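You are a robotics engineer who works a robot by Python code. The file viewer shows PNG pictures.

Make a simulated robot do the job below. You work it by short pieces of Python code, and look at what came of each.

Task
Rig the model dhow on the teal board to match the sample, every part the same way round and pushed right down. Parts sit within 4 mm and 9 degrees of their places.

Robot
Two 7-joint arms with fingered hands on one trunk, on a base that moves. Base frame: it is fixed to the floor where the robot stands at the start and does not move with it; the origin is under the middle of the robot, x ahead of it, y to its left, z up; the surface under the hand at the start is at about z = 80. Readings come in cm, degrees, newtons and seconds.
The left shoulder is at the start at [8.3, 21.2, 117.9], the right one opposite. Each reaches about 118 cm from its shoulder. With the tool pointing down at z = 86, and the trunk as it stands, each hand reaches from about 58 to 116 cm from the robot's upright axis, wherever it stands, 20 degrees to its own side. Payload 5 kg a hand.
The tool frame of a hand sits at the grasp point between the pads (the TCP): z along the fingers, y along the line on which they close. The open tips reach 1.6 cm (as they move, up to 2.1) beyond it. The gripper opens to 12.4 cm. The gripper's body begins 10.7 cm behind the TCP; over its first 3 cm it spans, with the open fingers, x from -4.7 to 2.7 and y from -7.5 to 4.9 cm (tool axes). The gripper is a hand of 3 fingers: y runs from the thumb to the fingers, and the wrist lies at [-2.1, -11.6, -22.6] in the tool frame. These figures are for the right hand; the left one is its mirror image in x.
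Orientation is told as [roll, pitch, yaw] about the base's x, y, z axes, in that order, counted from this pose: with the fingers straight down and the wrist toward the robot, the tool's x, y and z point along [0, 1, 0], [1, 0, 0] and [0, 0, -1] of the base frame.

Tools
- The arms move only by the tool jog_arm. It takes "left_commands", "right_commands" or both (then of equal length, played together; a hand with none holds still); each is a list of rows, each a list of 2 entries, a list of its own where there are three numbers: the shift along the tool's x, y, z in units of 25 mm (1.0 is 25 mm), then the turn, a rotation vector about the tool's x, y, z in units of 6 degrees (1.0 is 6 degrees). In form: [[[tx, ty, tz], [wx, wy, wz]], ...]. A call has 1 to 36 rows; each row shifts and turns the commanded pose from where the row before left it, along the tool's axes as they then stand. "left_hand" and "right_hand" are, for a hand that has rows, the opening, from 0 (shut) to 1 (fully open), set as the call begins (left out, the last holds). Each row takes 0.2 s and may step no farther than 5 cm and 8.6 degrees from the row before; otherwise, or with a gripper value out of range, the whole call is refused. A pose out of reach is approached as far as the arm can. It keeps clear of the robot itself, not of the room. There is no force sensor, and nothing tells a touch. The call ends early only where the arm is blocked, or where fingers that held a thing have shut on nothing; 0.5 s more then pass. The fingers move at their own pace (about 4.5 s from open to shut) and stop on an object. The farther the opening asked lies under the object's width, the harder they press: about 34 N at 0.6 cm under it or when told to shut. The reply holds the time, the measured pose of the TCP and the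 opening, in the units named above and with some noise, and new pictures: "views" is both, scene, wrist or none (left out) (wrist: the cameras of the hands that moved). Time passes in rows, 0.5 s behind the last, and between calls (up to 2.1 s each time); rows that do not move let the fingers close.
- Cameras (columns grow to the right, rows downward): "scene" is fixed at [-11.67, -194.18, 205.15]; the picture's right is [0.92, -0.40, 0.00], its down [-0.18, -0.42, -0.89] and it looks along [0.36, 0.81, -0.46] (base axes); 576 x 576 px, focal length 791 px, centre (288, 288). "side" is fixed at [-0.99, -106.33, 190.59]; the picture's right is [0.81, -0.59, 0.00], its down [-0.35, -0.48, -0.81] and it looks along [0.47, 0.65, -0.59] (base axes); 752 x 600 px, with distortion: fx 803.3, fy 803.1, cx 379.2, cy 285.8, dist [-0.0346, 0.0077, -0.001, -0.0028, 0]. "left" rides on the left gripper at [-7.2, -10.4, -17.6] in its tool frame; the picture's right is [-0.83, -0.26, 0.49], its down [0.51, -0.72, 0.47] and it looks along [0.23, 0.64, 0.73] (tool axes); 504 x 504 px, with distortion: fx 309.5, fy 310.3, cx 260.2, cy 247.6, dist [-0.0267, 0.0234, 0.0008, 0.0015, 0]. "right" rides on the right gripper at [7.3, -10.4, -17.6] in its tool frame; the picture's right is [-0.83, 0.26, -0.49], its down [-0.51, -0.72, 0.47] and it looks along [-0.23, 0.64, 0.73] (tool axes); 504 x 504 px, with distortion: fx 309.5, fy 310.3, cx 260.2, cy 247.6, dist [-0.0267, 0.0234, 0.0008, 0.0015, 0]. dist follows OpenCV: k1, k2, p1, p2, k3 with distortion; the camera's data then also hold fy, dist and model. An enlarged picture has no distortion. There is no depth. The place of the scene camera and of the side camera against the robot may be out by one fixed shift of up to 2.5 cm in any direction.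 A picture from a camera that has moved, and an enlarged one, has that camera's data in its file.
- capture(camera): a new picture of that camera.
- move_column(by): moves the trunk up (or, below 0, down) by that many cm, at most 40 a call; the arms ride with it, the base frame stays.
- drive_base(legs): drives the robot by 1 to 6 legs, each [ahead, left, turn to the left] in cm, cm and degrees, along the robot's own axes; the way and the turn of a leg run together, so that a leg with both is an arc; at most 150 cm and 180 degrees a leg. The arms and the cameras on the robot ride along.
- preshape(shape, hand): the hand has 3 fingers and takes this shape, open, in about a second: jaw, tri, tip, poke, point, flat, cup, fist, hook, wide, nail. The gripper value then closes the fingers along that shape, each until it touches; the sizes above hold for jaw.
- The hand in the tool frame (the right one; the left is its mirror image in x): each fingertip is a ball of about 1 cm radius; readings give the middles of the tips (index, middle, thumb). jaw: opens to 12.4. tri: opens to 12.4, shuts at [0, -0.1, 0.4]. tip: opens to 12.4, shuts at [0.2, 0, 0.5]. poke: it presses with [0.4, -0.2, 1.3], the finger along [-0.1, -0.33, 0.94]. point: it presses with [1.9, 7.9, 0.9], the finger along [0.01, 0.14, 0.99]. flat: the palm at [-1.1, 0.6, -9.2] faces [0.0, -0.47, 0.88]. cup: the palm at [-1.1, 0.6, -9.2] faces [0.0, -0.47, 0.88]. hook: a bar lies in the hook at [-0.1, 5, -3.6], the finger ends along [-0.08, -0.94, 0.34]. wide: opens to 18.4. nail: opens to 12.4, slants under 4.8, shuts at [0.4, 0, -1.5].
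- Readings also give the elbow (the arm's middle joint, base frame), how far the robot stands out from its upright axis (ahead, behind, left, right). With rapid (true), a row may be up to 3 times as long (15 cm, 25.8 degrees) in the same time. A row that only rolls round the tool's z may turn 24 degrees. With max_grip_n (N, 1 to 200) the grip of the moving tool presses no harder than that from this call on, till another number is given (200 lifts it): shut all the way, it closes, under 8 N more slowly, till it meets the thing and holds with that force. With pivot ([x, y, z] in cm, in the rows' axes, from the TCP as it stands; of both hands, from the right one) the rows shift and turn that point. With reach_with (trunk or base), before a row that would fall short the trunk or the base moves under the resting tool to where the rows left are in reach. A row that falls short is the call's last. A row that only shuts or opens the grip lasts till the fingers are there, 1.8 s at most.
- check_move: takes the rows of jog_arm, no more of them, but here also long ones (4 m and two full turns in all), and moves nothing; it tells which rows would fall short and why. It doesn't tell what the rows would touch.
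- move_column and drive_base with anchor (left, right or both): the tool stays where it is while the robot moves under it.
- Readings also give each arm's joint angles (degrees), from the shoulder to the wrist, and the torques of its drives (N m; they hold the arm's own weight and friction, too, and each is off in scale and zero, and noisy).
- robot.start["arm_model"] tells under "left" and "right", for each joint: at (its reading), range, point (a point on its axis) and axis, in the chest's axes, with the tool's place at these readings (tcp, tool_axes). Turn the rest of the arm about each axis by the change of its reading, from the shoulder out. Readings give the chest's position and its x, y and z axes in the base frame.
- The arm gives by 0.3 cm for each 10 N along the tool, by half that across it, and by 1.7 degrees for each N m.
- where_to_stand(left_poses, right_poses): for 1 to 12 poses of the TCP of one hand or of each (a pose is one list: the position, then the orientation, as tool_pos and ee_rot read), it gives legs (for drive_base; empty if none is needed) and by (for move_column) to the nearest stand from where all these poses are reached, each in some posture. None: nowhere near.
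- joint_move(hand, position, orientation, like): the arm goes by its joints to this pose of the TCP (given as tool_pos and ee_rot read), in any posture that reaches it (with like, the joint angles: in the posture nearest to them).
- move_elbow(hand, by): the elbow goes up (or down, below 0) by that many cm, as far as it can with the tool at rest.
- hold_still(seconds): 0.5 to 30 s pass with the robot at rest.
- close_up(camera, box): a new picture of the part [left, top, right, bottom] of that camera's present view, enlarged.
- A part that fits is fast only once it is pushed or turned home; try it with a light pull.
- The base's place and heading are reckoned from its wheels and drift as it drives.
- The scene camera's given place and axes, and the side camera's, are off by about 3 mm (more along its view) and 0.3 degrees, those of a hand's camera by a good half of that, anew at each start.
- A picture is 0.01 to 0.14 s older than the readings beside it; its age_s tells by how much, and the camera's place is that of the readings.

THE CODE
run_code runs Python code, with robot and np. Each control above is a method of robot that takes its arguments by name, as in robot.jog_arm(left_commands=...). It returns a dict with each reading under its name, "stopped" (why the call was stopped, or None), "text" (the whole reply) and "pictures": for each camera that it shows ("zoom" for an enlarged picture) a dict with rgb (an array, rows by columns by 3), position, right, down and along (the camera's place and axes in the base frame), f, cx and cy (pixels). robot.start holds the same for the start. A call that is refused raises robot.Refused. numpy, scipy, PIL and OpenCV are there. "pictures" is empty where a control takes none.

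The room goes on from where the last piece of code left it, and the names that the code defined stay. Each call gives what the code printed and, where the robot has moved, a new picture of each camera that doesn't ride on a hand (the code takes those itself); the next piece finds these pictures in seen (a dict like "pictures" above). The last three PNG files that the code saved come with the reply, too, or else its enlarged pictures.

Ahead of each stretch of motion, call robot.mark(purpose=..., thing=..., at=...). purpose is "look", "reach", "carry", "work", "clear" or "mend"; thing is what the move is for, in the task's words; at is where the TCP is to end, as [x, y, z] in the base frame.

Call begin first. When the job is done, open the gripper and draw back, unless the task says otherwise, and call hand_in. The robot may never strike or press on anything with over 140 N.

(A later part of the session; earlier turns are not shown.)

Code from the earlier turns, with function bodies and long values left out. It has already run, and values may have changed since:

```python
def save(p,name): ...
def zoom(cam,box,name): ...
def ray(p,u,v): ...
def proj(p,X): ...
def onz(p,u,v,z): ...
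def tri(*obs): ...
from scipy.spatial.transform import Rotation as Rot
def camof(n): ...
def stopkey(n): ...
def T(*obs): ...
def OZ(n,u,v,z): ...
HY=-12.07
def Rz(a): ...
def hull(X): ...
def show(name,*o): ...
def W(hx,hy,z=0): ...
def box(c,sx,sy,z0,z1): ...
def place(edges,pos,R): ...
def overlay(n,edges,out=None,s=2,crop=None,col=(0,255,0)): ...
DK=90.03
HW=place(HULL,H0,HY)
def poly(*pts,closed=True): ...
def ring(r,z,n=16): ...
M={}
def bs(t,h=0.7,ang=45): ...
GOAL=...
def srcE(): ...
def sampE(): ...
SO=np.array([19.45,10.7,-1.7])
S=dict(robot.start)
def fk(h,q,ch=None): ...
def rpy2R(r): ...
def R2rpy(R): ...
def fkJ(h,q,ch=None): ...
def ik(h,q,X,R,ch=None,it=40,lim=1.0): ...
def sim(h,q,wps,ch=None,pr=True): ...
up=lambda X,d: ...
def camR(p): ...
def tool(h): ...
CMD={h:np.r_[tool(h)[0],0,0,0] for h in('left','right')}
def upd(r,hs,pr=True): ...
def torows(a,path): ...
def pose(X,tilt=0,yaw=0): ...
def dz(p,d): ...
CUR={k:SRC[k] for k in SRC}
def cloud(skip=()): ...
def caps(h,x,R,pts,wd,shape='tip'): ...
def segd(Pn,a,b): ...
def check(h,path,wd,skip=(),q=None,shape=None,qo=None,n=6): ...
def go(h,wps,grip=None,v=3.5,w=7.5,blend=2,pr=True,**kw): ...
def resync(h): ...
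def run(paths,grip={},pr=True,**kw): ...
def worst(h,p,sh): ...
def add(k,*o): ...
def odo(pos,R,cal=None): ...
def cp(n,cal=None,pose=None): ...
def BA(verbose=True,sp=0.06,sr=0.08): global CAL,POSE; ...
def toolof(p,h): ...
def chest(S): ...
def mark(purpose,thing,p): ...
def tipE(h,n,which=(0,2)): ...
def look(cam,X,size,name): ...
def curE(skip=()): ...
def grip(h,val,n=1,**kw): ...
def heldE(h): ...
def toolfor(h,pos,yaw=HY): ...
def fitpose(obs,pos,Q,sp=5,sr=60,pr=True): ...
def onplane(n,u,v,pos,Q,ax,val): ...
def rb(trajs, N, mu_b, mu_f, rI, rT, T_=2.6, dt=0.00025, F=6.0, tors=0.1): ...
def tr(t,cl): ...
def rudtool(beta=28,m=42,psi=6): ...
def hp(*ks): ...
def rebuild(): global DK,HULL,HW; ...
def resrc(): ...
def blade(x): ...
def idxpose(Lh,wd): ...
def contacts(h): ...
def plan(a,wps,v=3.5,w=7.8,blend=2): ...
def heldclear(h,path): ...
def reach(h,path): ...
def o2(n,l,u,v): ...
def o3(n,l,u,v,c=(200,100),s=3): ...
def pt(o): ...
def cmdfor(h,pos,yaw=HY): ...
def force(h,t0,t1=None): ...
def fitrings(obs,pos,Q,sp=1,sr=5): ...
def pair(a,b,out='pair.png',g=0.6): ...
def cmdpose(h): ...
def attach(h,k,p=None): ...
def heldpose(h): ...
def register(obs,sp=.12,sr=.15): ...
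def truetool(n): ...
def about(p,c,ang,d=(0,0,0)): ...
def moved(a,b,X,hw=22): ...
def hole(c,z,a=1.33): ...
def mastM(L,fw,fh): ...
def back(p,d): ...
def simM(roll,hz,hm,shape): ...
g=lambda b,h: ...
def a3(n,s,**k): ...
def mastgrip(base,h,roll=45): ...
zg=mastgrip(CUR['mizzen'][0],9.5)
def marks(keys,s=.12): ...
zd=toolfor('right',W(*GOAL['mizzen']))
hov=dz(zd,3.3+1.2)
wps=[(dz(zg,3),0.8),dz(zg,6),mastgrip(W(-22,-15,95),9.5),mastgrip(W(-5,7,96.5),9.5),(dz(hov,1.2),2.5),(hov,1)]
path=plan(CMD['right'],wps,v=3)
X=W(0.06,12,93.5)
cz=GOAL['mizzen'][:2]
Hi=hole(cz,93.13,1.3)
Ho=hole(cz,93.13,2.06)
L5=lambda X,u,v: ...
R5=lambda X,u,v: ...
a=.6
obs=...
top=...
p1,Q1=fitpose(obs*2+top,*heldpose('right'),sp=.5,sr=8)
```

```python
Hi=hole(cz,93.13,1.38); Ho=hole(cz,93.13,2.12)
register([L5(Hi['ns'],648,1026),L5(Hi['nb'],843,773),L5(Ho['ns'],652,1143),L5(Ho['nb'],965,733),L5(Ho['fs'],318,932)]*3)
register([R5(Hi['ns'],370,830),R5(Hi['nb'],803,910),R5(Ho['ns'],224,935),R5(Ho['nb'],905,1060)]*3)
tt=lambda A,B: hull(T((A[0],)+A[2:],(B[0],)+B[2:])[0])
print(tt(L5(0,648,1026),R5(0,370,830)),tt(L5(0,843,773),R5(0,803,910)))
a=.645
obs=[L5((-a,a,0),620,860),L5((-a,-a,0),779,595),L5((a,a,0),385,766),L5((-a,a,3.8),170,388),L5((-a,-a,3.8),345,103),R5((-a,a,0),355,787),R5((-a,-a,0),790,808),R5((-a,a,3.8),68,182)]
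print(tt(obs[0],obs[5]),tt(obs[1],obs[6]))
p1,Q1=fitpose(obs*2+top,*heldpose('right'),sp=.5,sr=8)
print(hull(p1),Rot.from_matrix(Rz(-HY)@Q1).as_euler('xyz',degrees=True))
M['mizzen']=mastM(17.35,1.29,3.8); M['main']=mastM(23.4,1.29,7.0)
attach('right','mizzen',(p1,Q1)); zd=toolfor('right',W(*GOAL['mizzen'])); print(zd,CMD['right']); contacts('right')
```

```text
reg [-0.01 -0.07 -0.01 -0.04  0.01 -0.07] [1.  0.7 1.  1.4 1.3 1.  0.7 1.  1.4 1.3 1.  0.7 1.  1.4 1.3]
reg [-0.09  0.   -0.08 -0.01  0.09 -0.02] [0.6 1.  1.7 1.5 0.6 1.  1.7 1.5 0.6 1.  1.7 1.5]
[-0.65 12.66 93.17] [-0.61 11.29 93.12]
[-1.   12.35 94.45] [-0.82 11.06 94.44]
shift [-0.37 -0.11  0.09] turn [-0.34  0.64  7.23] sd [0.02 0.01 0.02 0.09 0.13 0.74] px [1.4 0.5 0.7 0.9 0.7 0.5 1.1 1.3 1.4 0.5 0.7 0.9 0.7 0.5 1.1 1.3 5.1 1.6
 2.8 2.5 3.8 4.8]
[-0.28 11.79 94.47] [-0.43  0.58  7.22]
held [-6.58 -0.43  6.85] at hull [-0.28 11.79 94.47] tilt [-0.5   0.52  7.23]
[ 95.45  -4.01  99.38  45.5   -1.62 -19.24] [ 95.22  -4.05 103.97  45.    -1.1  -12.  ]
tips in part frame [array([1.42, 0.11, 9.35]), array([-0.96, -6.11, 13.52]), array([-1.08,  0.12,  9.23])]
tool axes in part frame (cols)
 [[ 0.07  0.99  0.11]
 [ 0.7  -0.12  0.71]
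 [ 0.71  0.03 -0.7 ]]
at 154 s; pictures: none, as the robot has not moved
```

```python
zd=about(zd,W(*GOAL['mizzen']),-.2)
go('right',[dz(zd,3.25+.4)],v=.4,w=2.5,blend=1)
look('left',X+[0,0,1],5,'l_59'); look('right',X,5,'r_59')
HE=poly(*[Hi[k] for k in('ns','fs','fb','nb')])
overlay('l_59',[],s=5,crop=(150,120,400,400)); overlay('r_59',[],s=5,crop=(130,120,380,400))
```

```text
right stopped None t 155.1 cmd [ 95.45  -4.01 103.03  45.5   -1.62 -19.44] 
  cam-tool [ 95.44  -4.   103.13] [ 45.68  -1.64 -19.67] read [95.52, -3.71, 103.13] [45.8, -1.7, -20.0] 
  w 0.7 tips [[0.26, 1.22, 0.53], [-1.27, -0.24, -7.04], [0.01, -1.26, 0.35]] 
  q [98.9, 3.8, -54.8, 74.4, 25.7, -64.2, 92.5] tq [51.0, -7.44, 14.59, 10.16, -1.02, 1.21, 0.46] elbow [52.33, -49.01, 101.56] hy -41.3 chest [6.03, -27.25, 118.89]
at 155 s; pictures: scene, side, r_59.png, o_l_59.png, o_r_59.png
```

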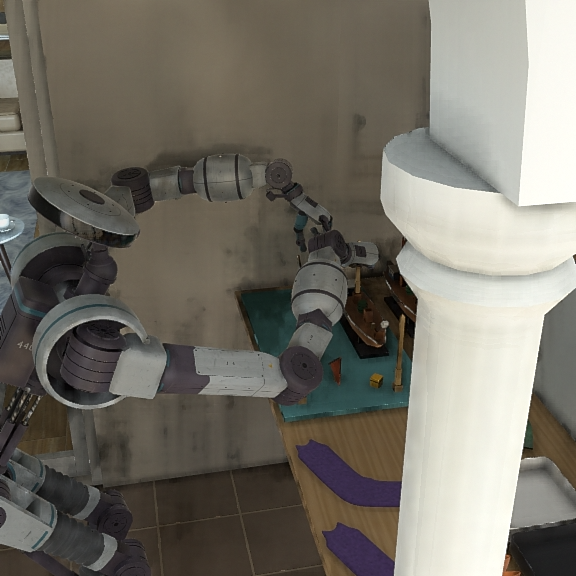

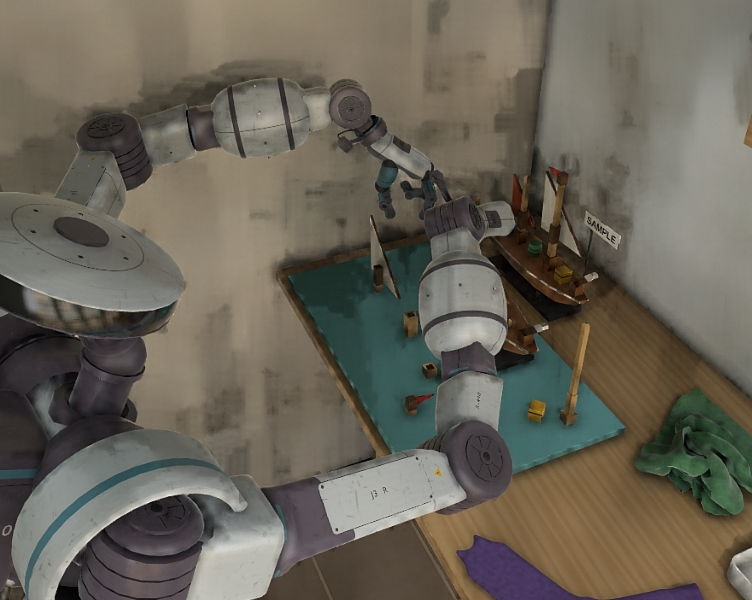

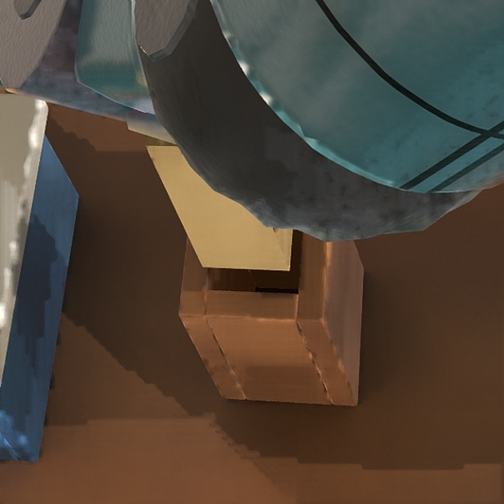

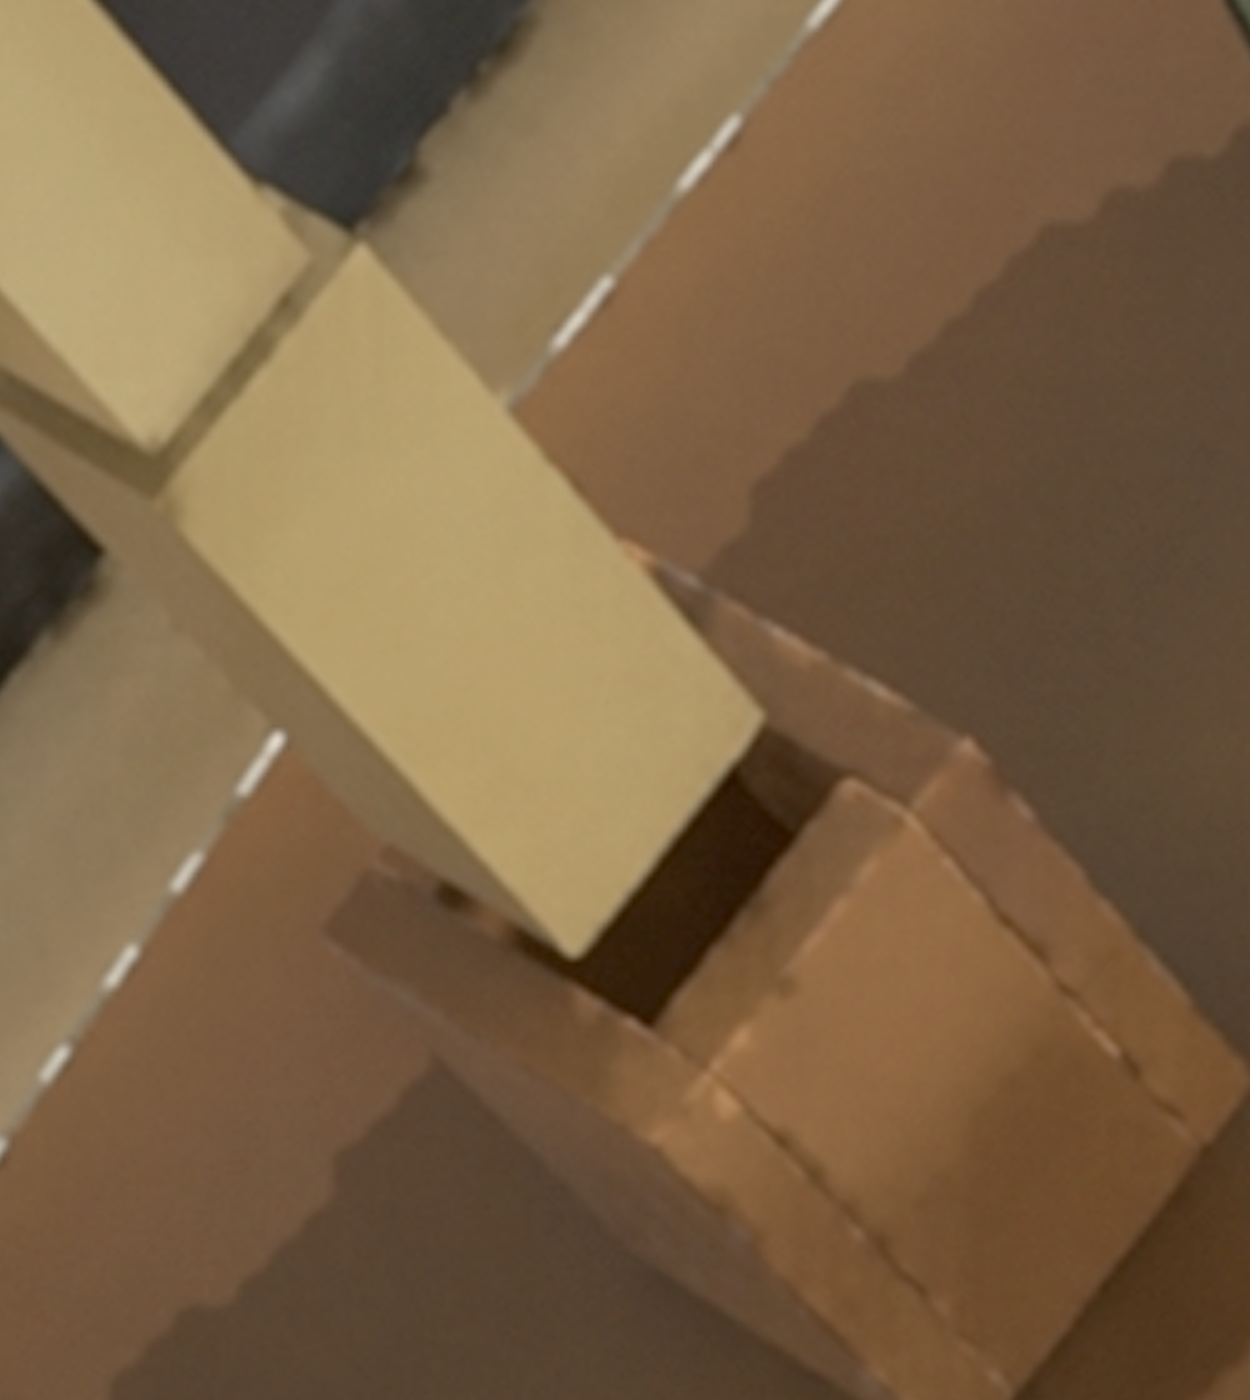

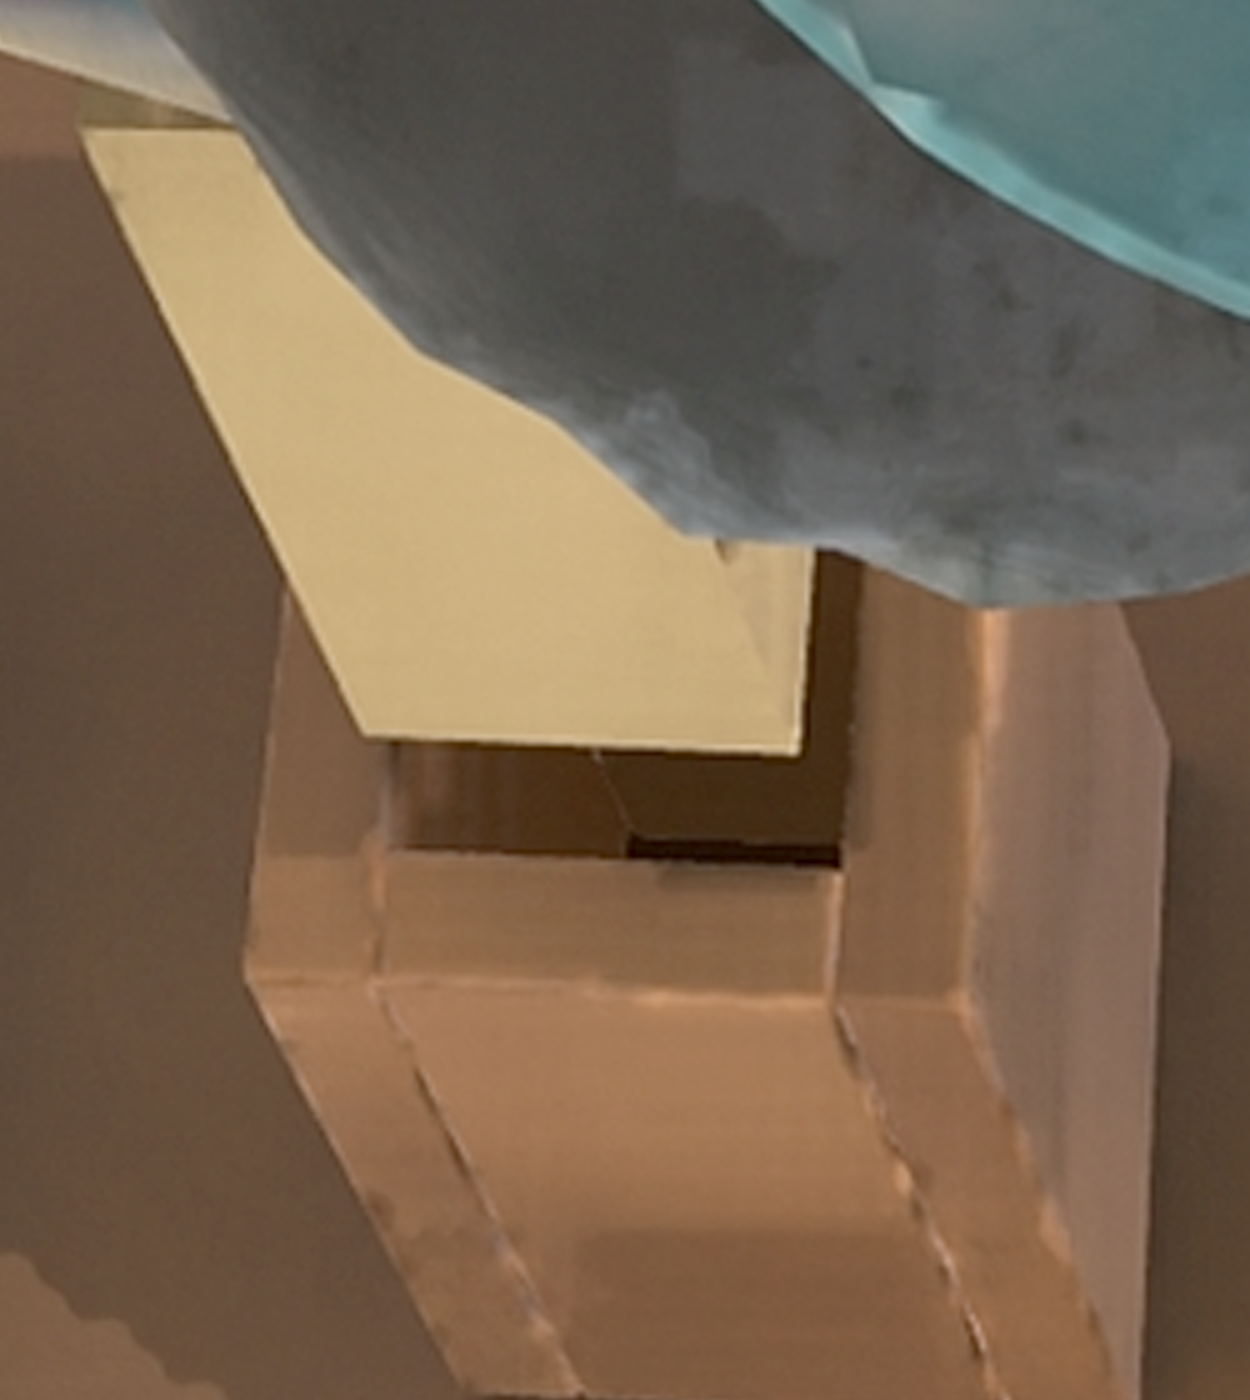

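```python
L5=lambda X,u,v:o3('l_59',X,u,v,(150,120),5); R5=lambda X,u,v:o3('r_59',X,u,v,(130,120),5)
register([L5(Hi['ns'],650,1026),L5(Hi['nb'],846,775)]*6); register([R5(Hi['ns'],386,848),R5(Hi['nb'],842,868)]*6)
A=tt(L5(0,572,963),R5(0,368,735)); B=tt(L5(0,766,716),R5(0,800,754)); c=(A+B)/2+[.645,0,0]; print(A,B,c,cz)
e=np.r_[np.array(cz)-c[:2],0]; assert np.abs(e).max()<.2
zd[:3]+=Rz(HY)@e; zd[2]=CMD['right'][2]-(c[2]-DK); print(zd)
tq0=S['right_joint torques']
go('right',[dz(zd,3.45),dz(zd,2.6)],v=.25,blend=1); print(force('right',tq0))
look('left',X+[0,0,1],5,'l_60'); look('right',X,5,'r_60'); pair('l_60','r_60')
```

```text
reg [-0.04 -0.05  0.01 -0.05  0.02 -0.04] [0.7 0.8 0.7 0.8 0.7 0.8 0.7 0.8 0.7 0.8 0.7 0.8]
reg [-0.14  0.01 -0.07 -0.    0.13  0.02] [0.2 0.1 0.2 0.1 0.2 0.1 0.2 0.1 0.2 0.1 0.2 0.1]
[-0.46 12.66 93.57] [-0.48 11.35 93.59] [ 0.17 12.   93.58] (np.float64(0.059636977230351475), np.float64(11.977404393862404))
[ 95.33  -4.01  99.33  45.5   -1.62 -19.44]
right stopped None t 156.5 cmd [ 95.33  -4.01 101.93  45.5   -1.62 -19.44] 
  cam-tool [ 95.24  -4.   101.92] [ 45.52  -1.7  -19.62] read [95.3, -3.7, 101.9] [45.6, -1.7, -19.9] 
  w 0.58 tips [[0.29, 1.18, 0.42], [-1.27, -0.24, -7.04], [0.15, -1.38, 0.45]] 
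  q [97.9, 3.9, -54.9, 74.7, 25.1, -63.8, 92.6] tq [50.47, -7.36, 13.66, 11.23, -1.14, 1.13, 0.54] elbow [52.38, -48.89, 100.86] hy -41.2 chest [6.04, -27.25, 118.88]
[ 1.27  0.5  -0.25]
at 157 s; pictures: scene, side, l_60.png, r_60.png, pair.png
```

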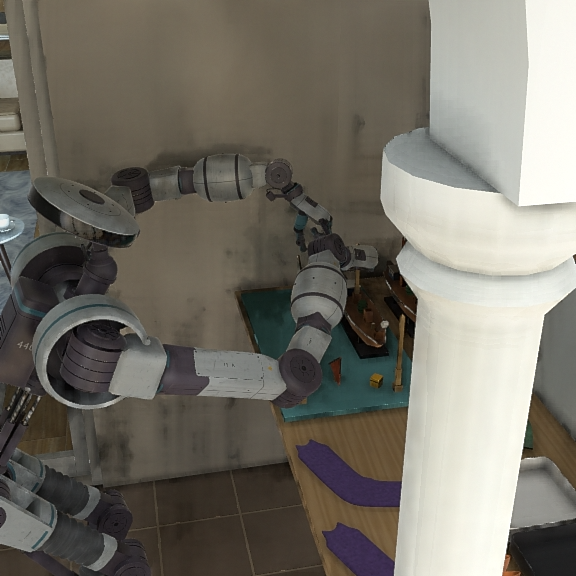

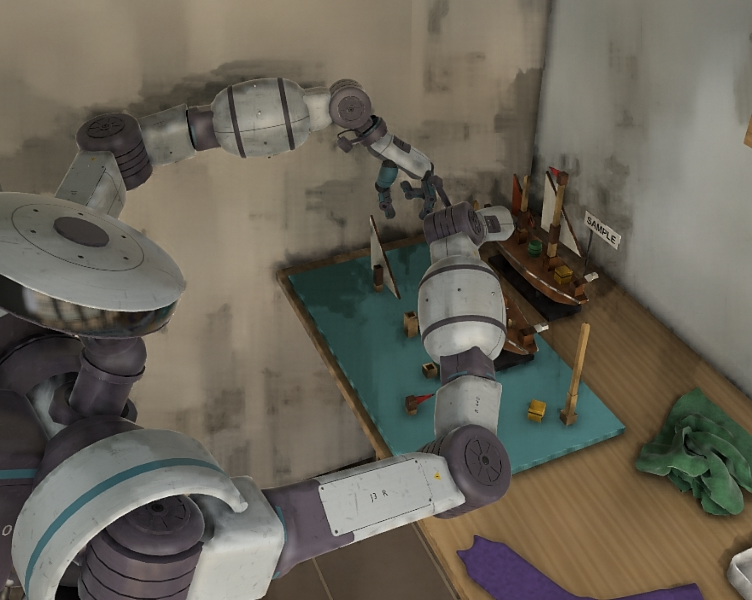

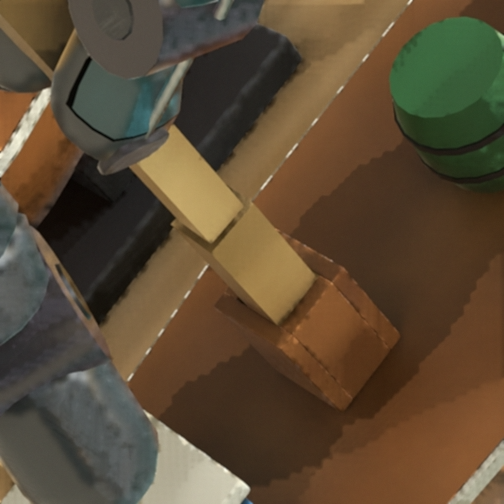

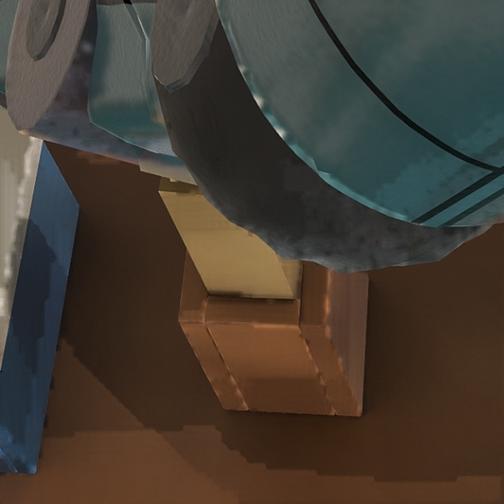

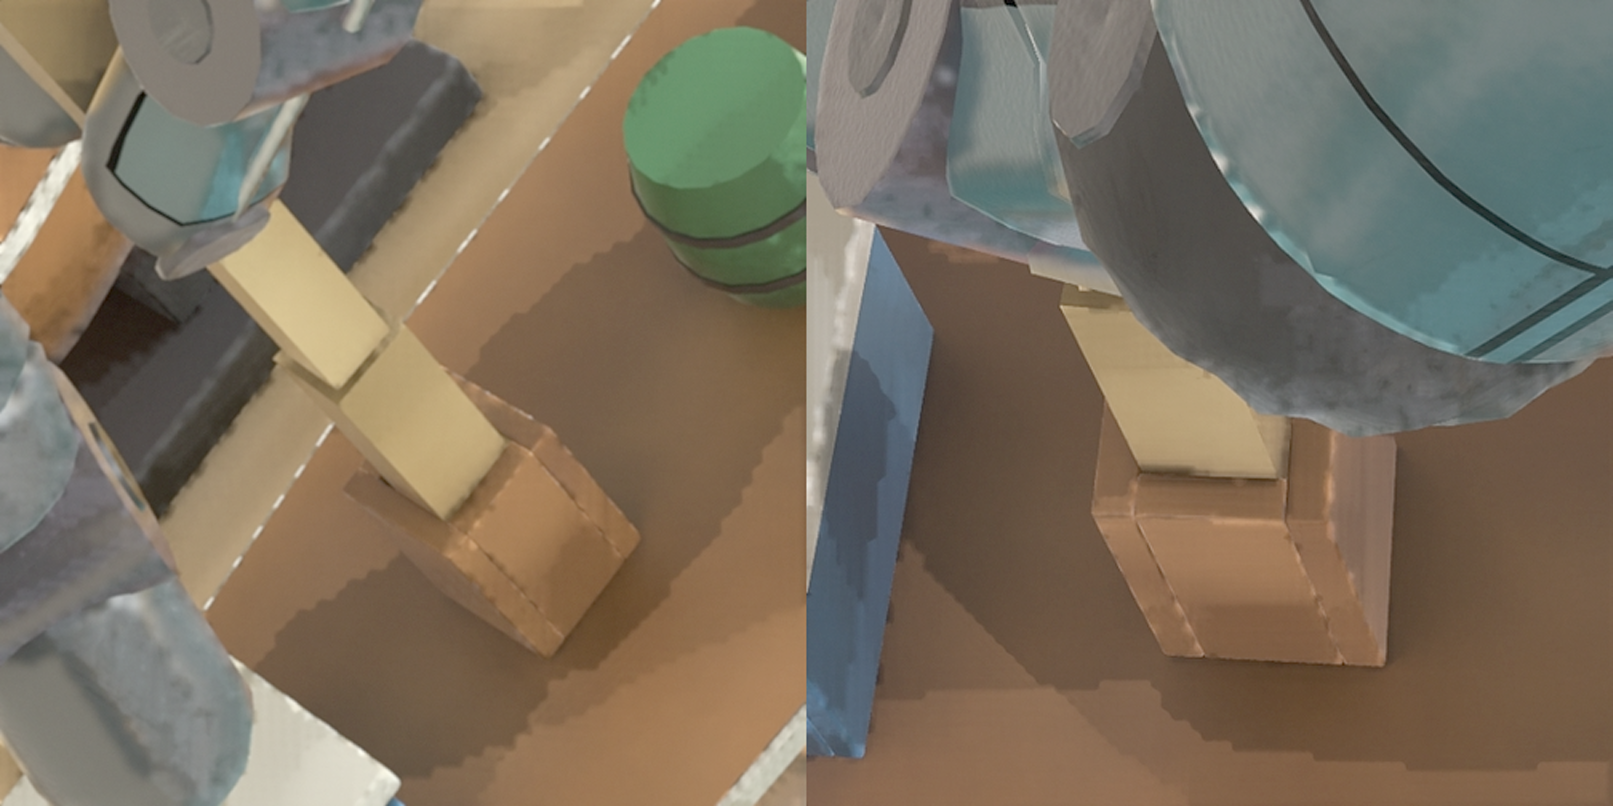

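```python
mark('work','mizzen mast',zd)
tq0=S['right_joint torques']
go('right',[(dz(zd,.3),.45),(dz(zd,-.5),.2)],blend=1); print(force('right',tq0))
look('left',X+[0,0,1],5,'l_61'); look('right',X,5,'r_61')
E=place(M['mizzen'],W(*GOAL['mizzen']),HY)
overlay('l_61',E+HE,s=4,crop=(120,120,420,420)); look('scene',X,8,'c_61'); overlay('c_61',E+HE,s=2); overlay('r_61',E+HE,s=2)
```

```text
right stopped None t 159.1 cmd [ 95.33  -4.01  98.83  45.5   -1.62 -19.44] 
  cam-tool [95.37 -3.92 98.87] [ 45.64  -1.79 -19.57] read [95.32, -3.66, 98.91] [45.8, -1.7, -19.8] 
  w 0.78 tips [[0.29, 1.18, 0.42], [-1.27, -0.24, -7.04], [0.13, -1.4, 0.32]] 
  q [96.2, 4.2, -56.0, 74.2, 23.8, -61.5, 93.4] tq [47.52, -7.48, 12.15, 9.83, -0.92, 0.46, 0.36] elbow [51.77, -49.19, 99.42] hy -41.6 chest [6.02, -27.24, 118.94]
[-0.06 -0.33  3.54]
at 159 s; pictures: scene, side, c_61.png, o_c_61.png, o_r_61.png
```

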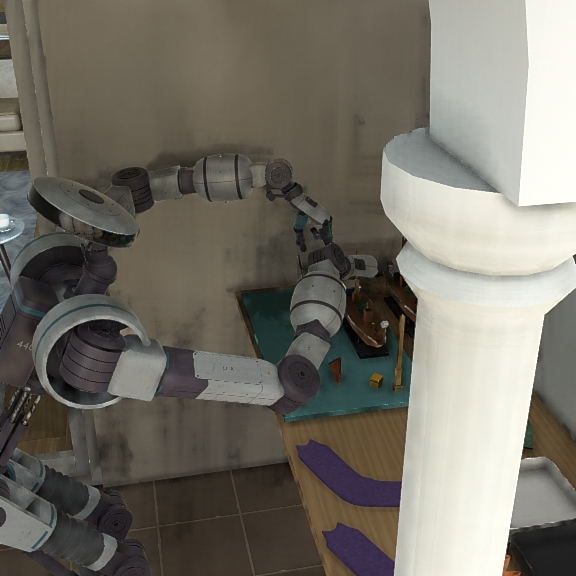

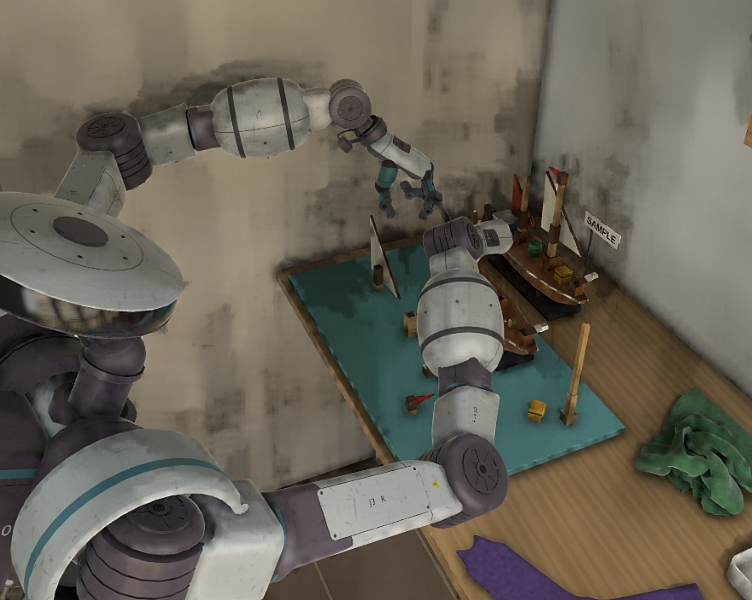

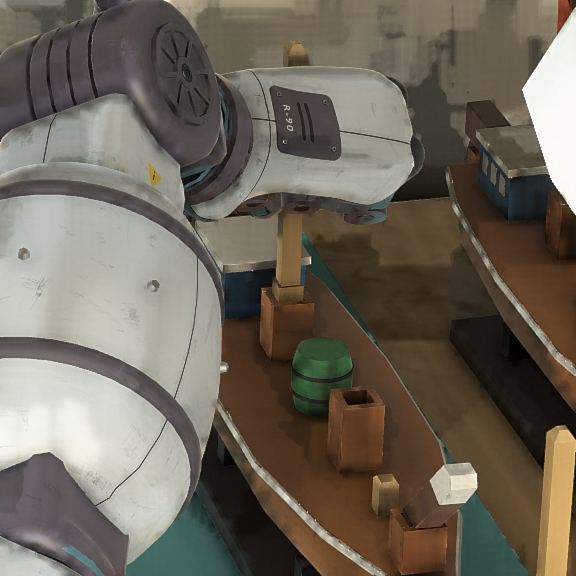

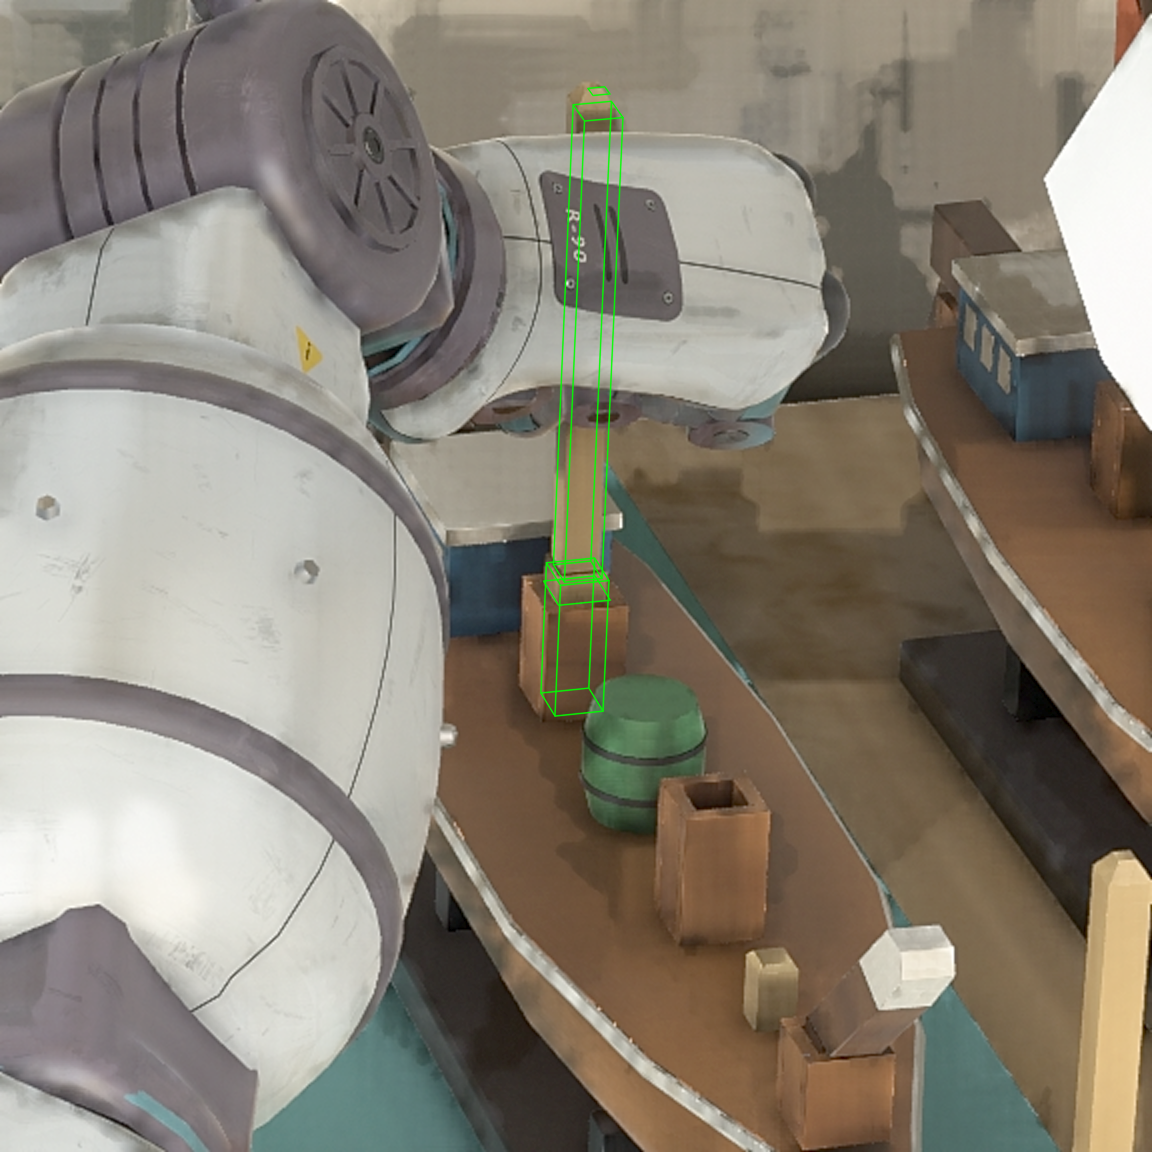

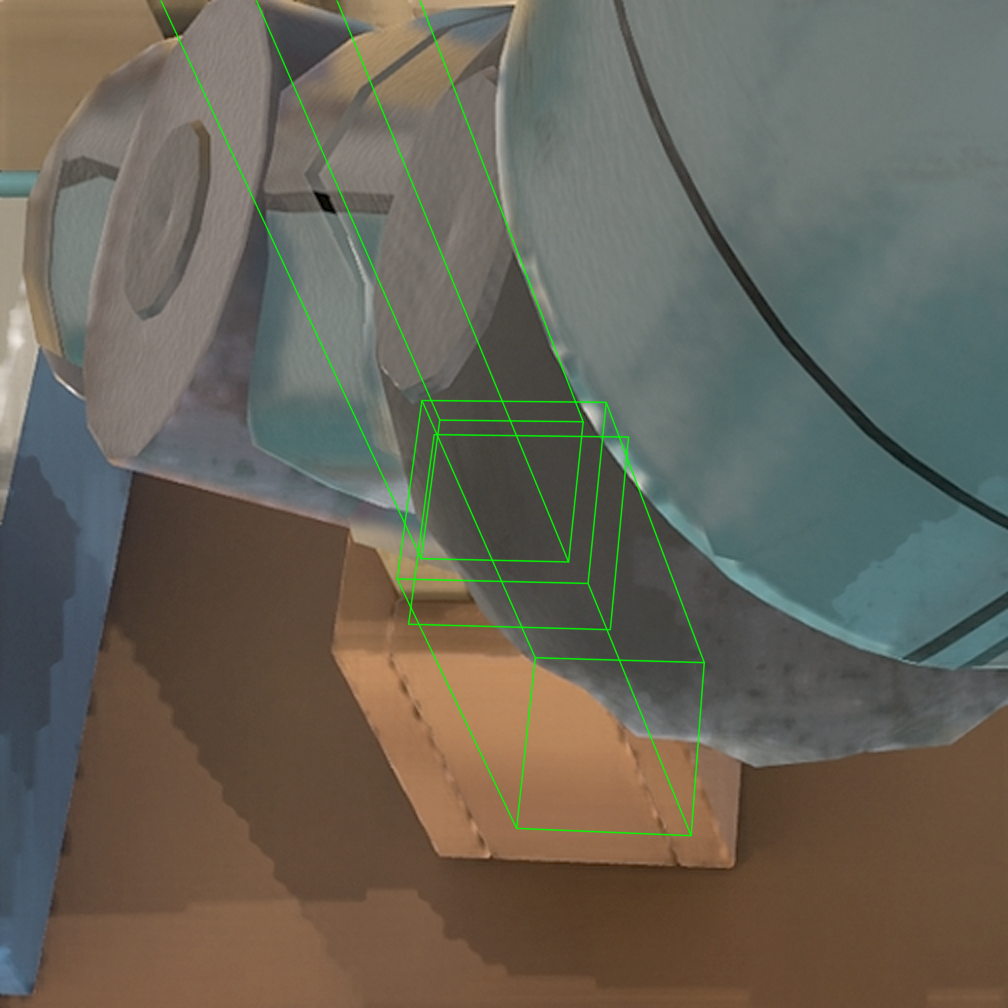

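```python
look('side',W(SO[0],12+SO[1],91.7),5,'s_61'); overlay('s_61',[],s=5,crop=(280,200,480,420))
overlay('l_61',[],s=5,crop=(150,120,400,400)); overlay('c_61',[],s=8,crop=(240,250,360,380))
```

```text
at 159 s; pictures: o_s_61.png, o_l_61.png, o_c_61.png
```

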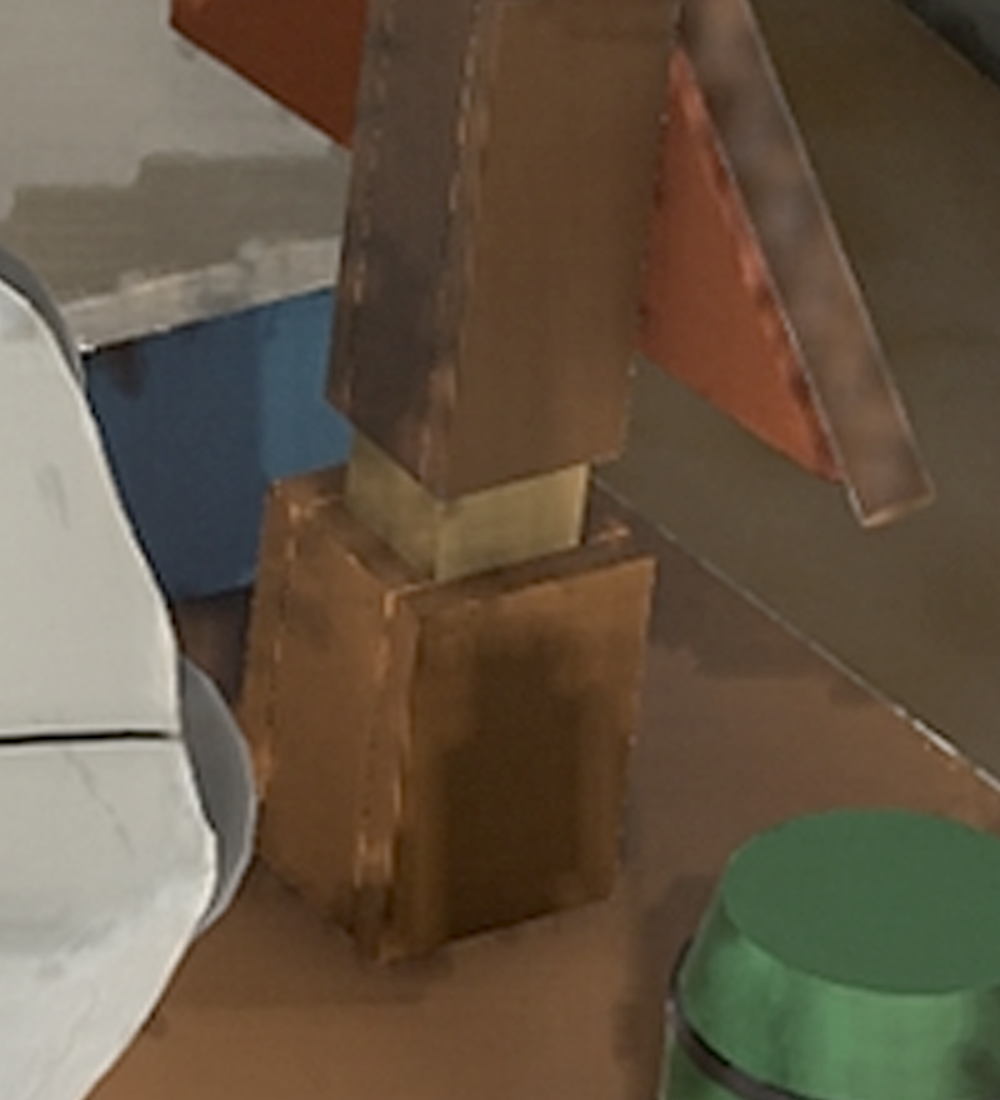

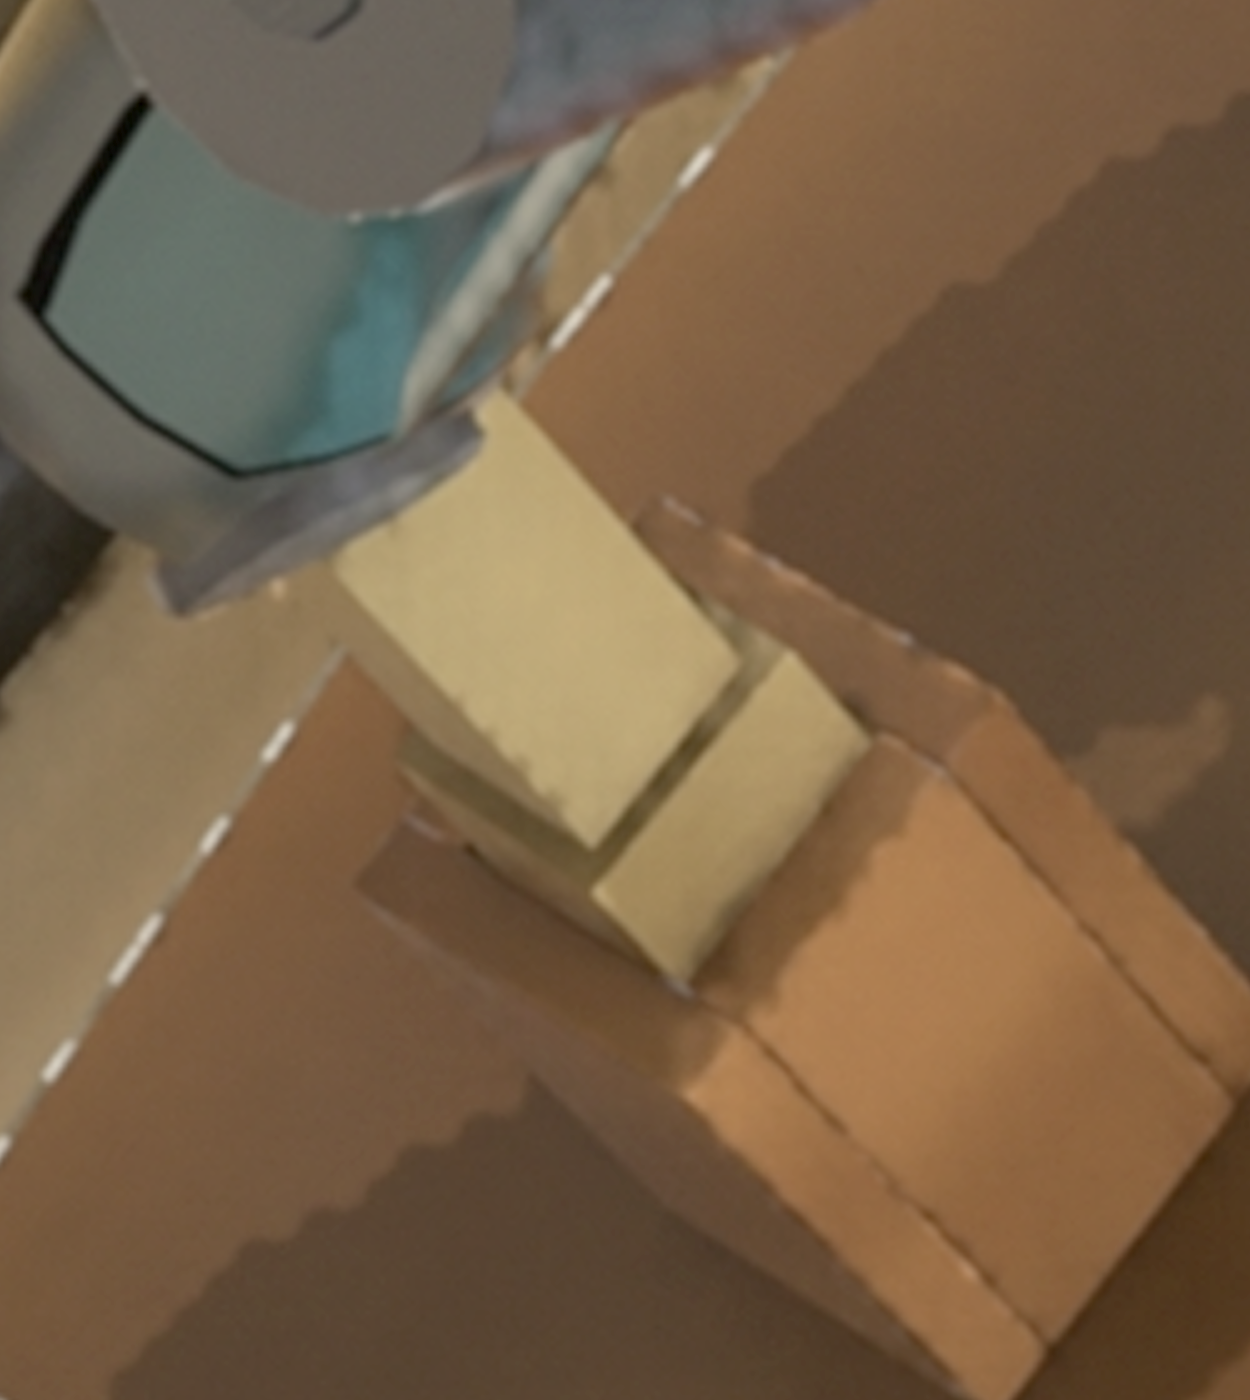

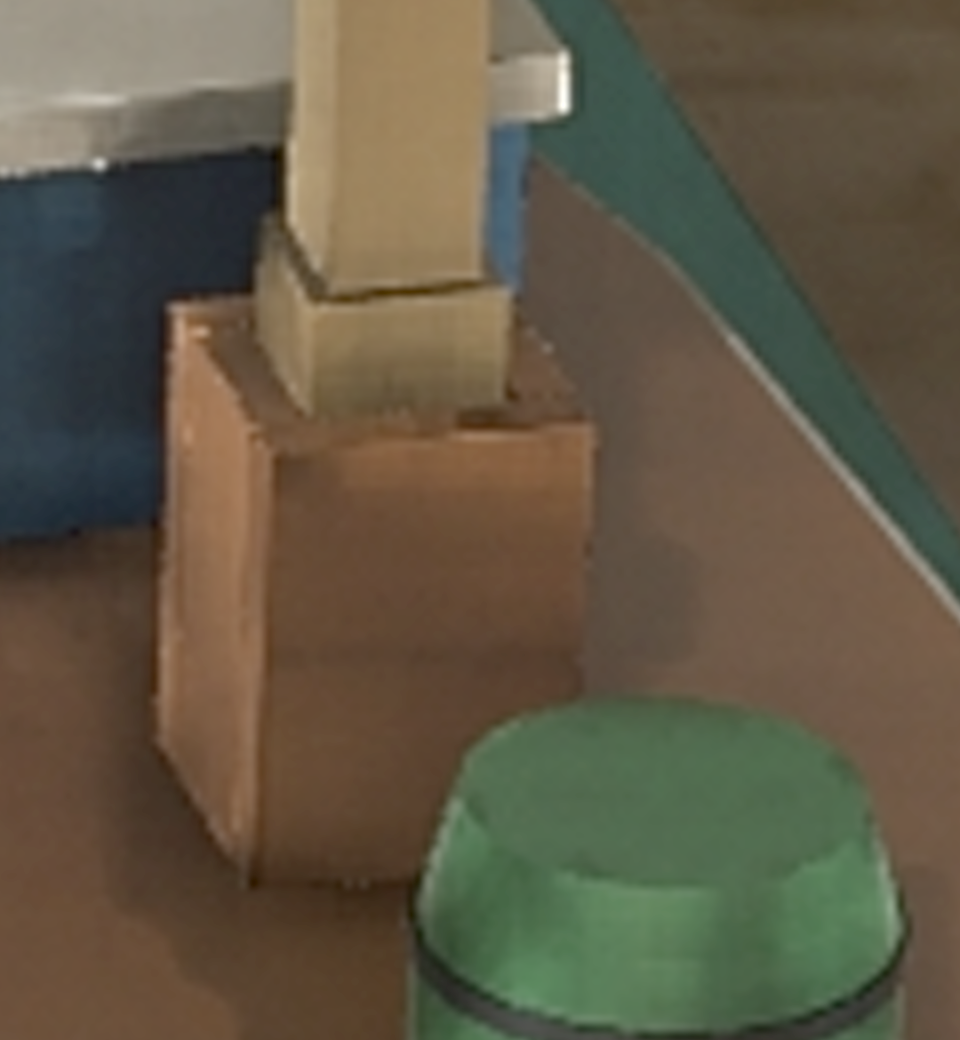

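```python
CUR['mizzen']=(W(*GOAL['mizzen'])+[0,0,.25],HY)
def grip2(base,h,rpy=(45.5,-1.3,-18.5)): return np.r_[np.array(base)+[0,0,h]-rpy2R(rpy)@[0.15,-.05,.36],rpy]
mg=grip2(CUR['main'][0],12.0)
a0=dz(zd,-.1)
wps=[(back(a0,4),1.5),np.r_[W(0,-17,109.5),mg[3:]],np.r_[W(.7,-29,109),mg[3:]],back(mg,3.5),(mg,.8)]
path=plan(a0,wps); q=check('right',path,4.5); assert reach('right',path)
md=grip2(W(*GOAL['main']),12.25)
p=plan(mg,[dz(mg,5),grip2(W(-3,-22,97),12),grip2(W(-3,-12,99),12),dz(md,5.6),md]); check('right',p,1,skip=['main'],q=q)
mark('clear','mizzen mast',back(a0,4))
run({'right':np.array([a0]*4)},{'right':4.2/12},pr=False); print(S['right_width'])
assert S['right_width']>2
mark('reach','main mast',mg)
run({'right':path})
look('right',mg[:3]+[0,0,2],16,'r_62'); overlay('r_62',curE()+tipE('right','r_62'),s=2)
look('left',mg[:3],14,'l_62'); overlay('l_62',curE()+tipE('right','l_62'),s=2)
look('side',W(0,12,98),20,'s_62'); overlay('s_62',curE(),s=1)
```

```text
rows 24 ikerr 0.01 q [ 80  41 -43 100  44 -55  78] elb [ 38. -78.  95.] [('mizzen', (1.7, 'thumb', 0)), ('main', (1.7, 'thumb', 23)), ('hull', (5.4, 'thumb', 0)), ('red', (5.8, 'fore', 0)), ('cabin', (6.1, 'thumb', 0)), ('table', (6.5, 'elbow', 23))]
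every row is in reach
rows 15 ikerr 0.01 q [ 94  17 -52  88  32 -66  89] elb [ 50. -60.  99.] [('table', (6.7, 'elbow', 0)), ('hull', (7.5, 'thumb', 14)), ('bowsprit', (8.1, 'thumb', 1)), ('barrel', (9.0, 'thumb', 14)), ('red', (9.0, 'fore', 14)), ('crate', (9.5, 'thumb', 0))]
3.37
right stopped None t 165.7 cmd [ 88.56 -40.29  94.    45.5   -1.3  -18.5 ] 
  cam-tool [ 88.52 -40.49  94.17] [ 45.52  -1.37 -18.41] read [88.61, -39.93, 94.08] [45.7, -1.4, -18.7] 
  w 4.38 tips [[0.04, 3.19, 0.45], [-1.25, -0.38, -5.68], [0.1, -3.21, 0.39]] 
  q [79.9, 40.8, -42.9, 99.9, 44.2, -55.0, 77.7] tq [40.06, 6.56, 17.19, 9.83, -0.7, 1.32, 0.57] elbow [37.53, -78.02, 94.88] hy -72.8 chest [6.05, -27.26, 118.87]
at 166 s; pictures: scene, side, o_l_62.png, s_62.png, o_s_62.png
```

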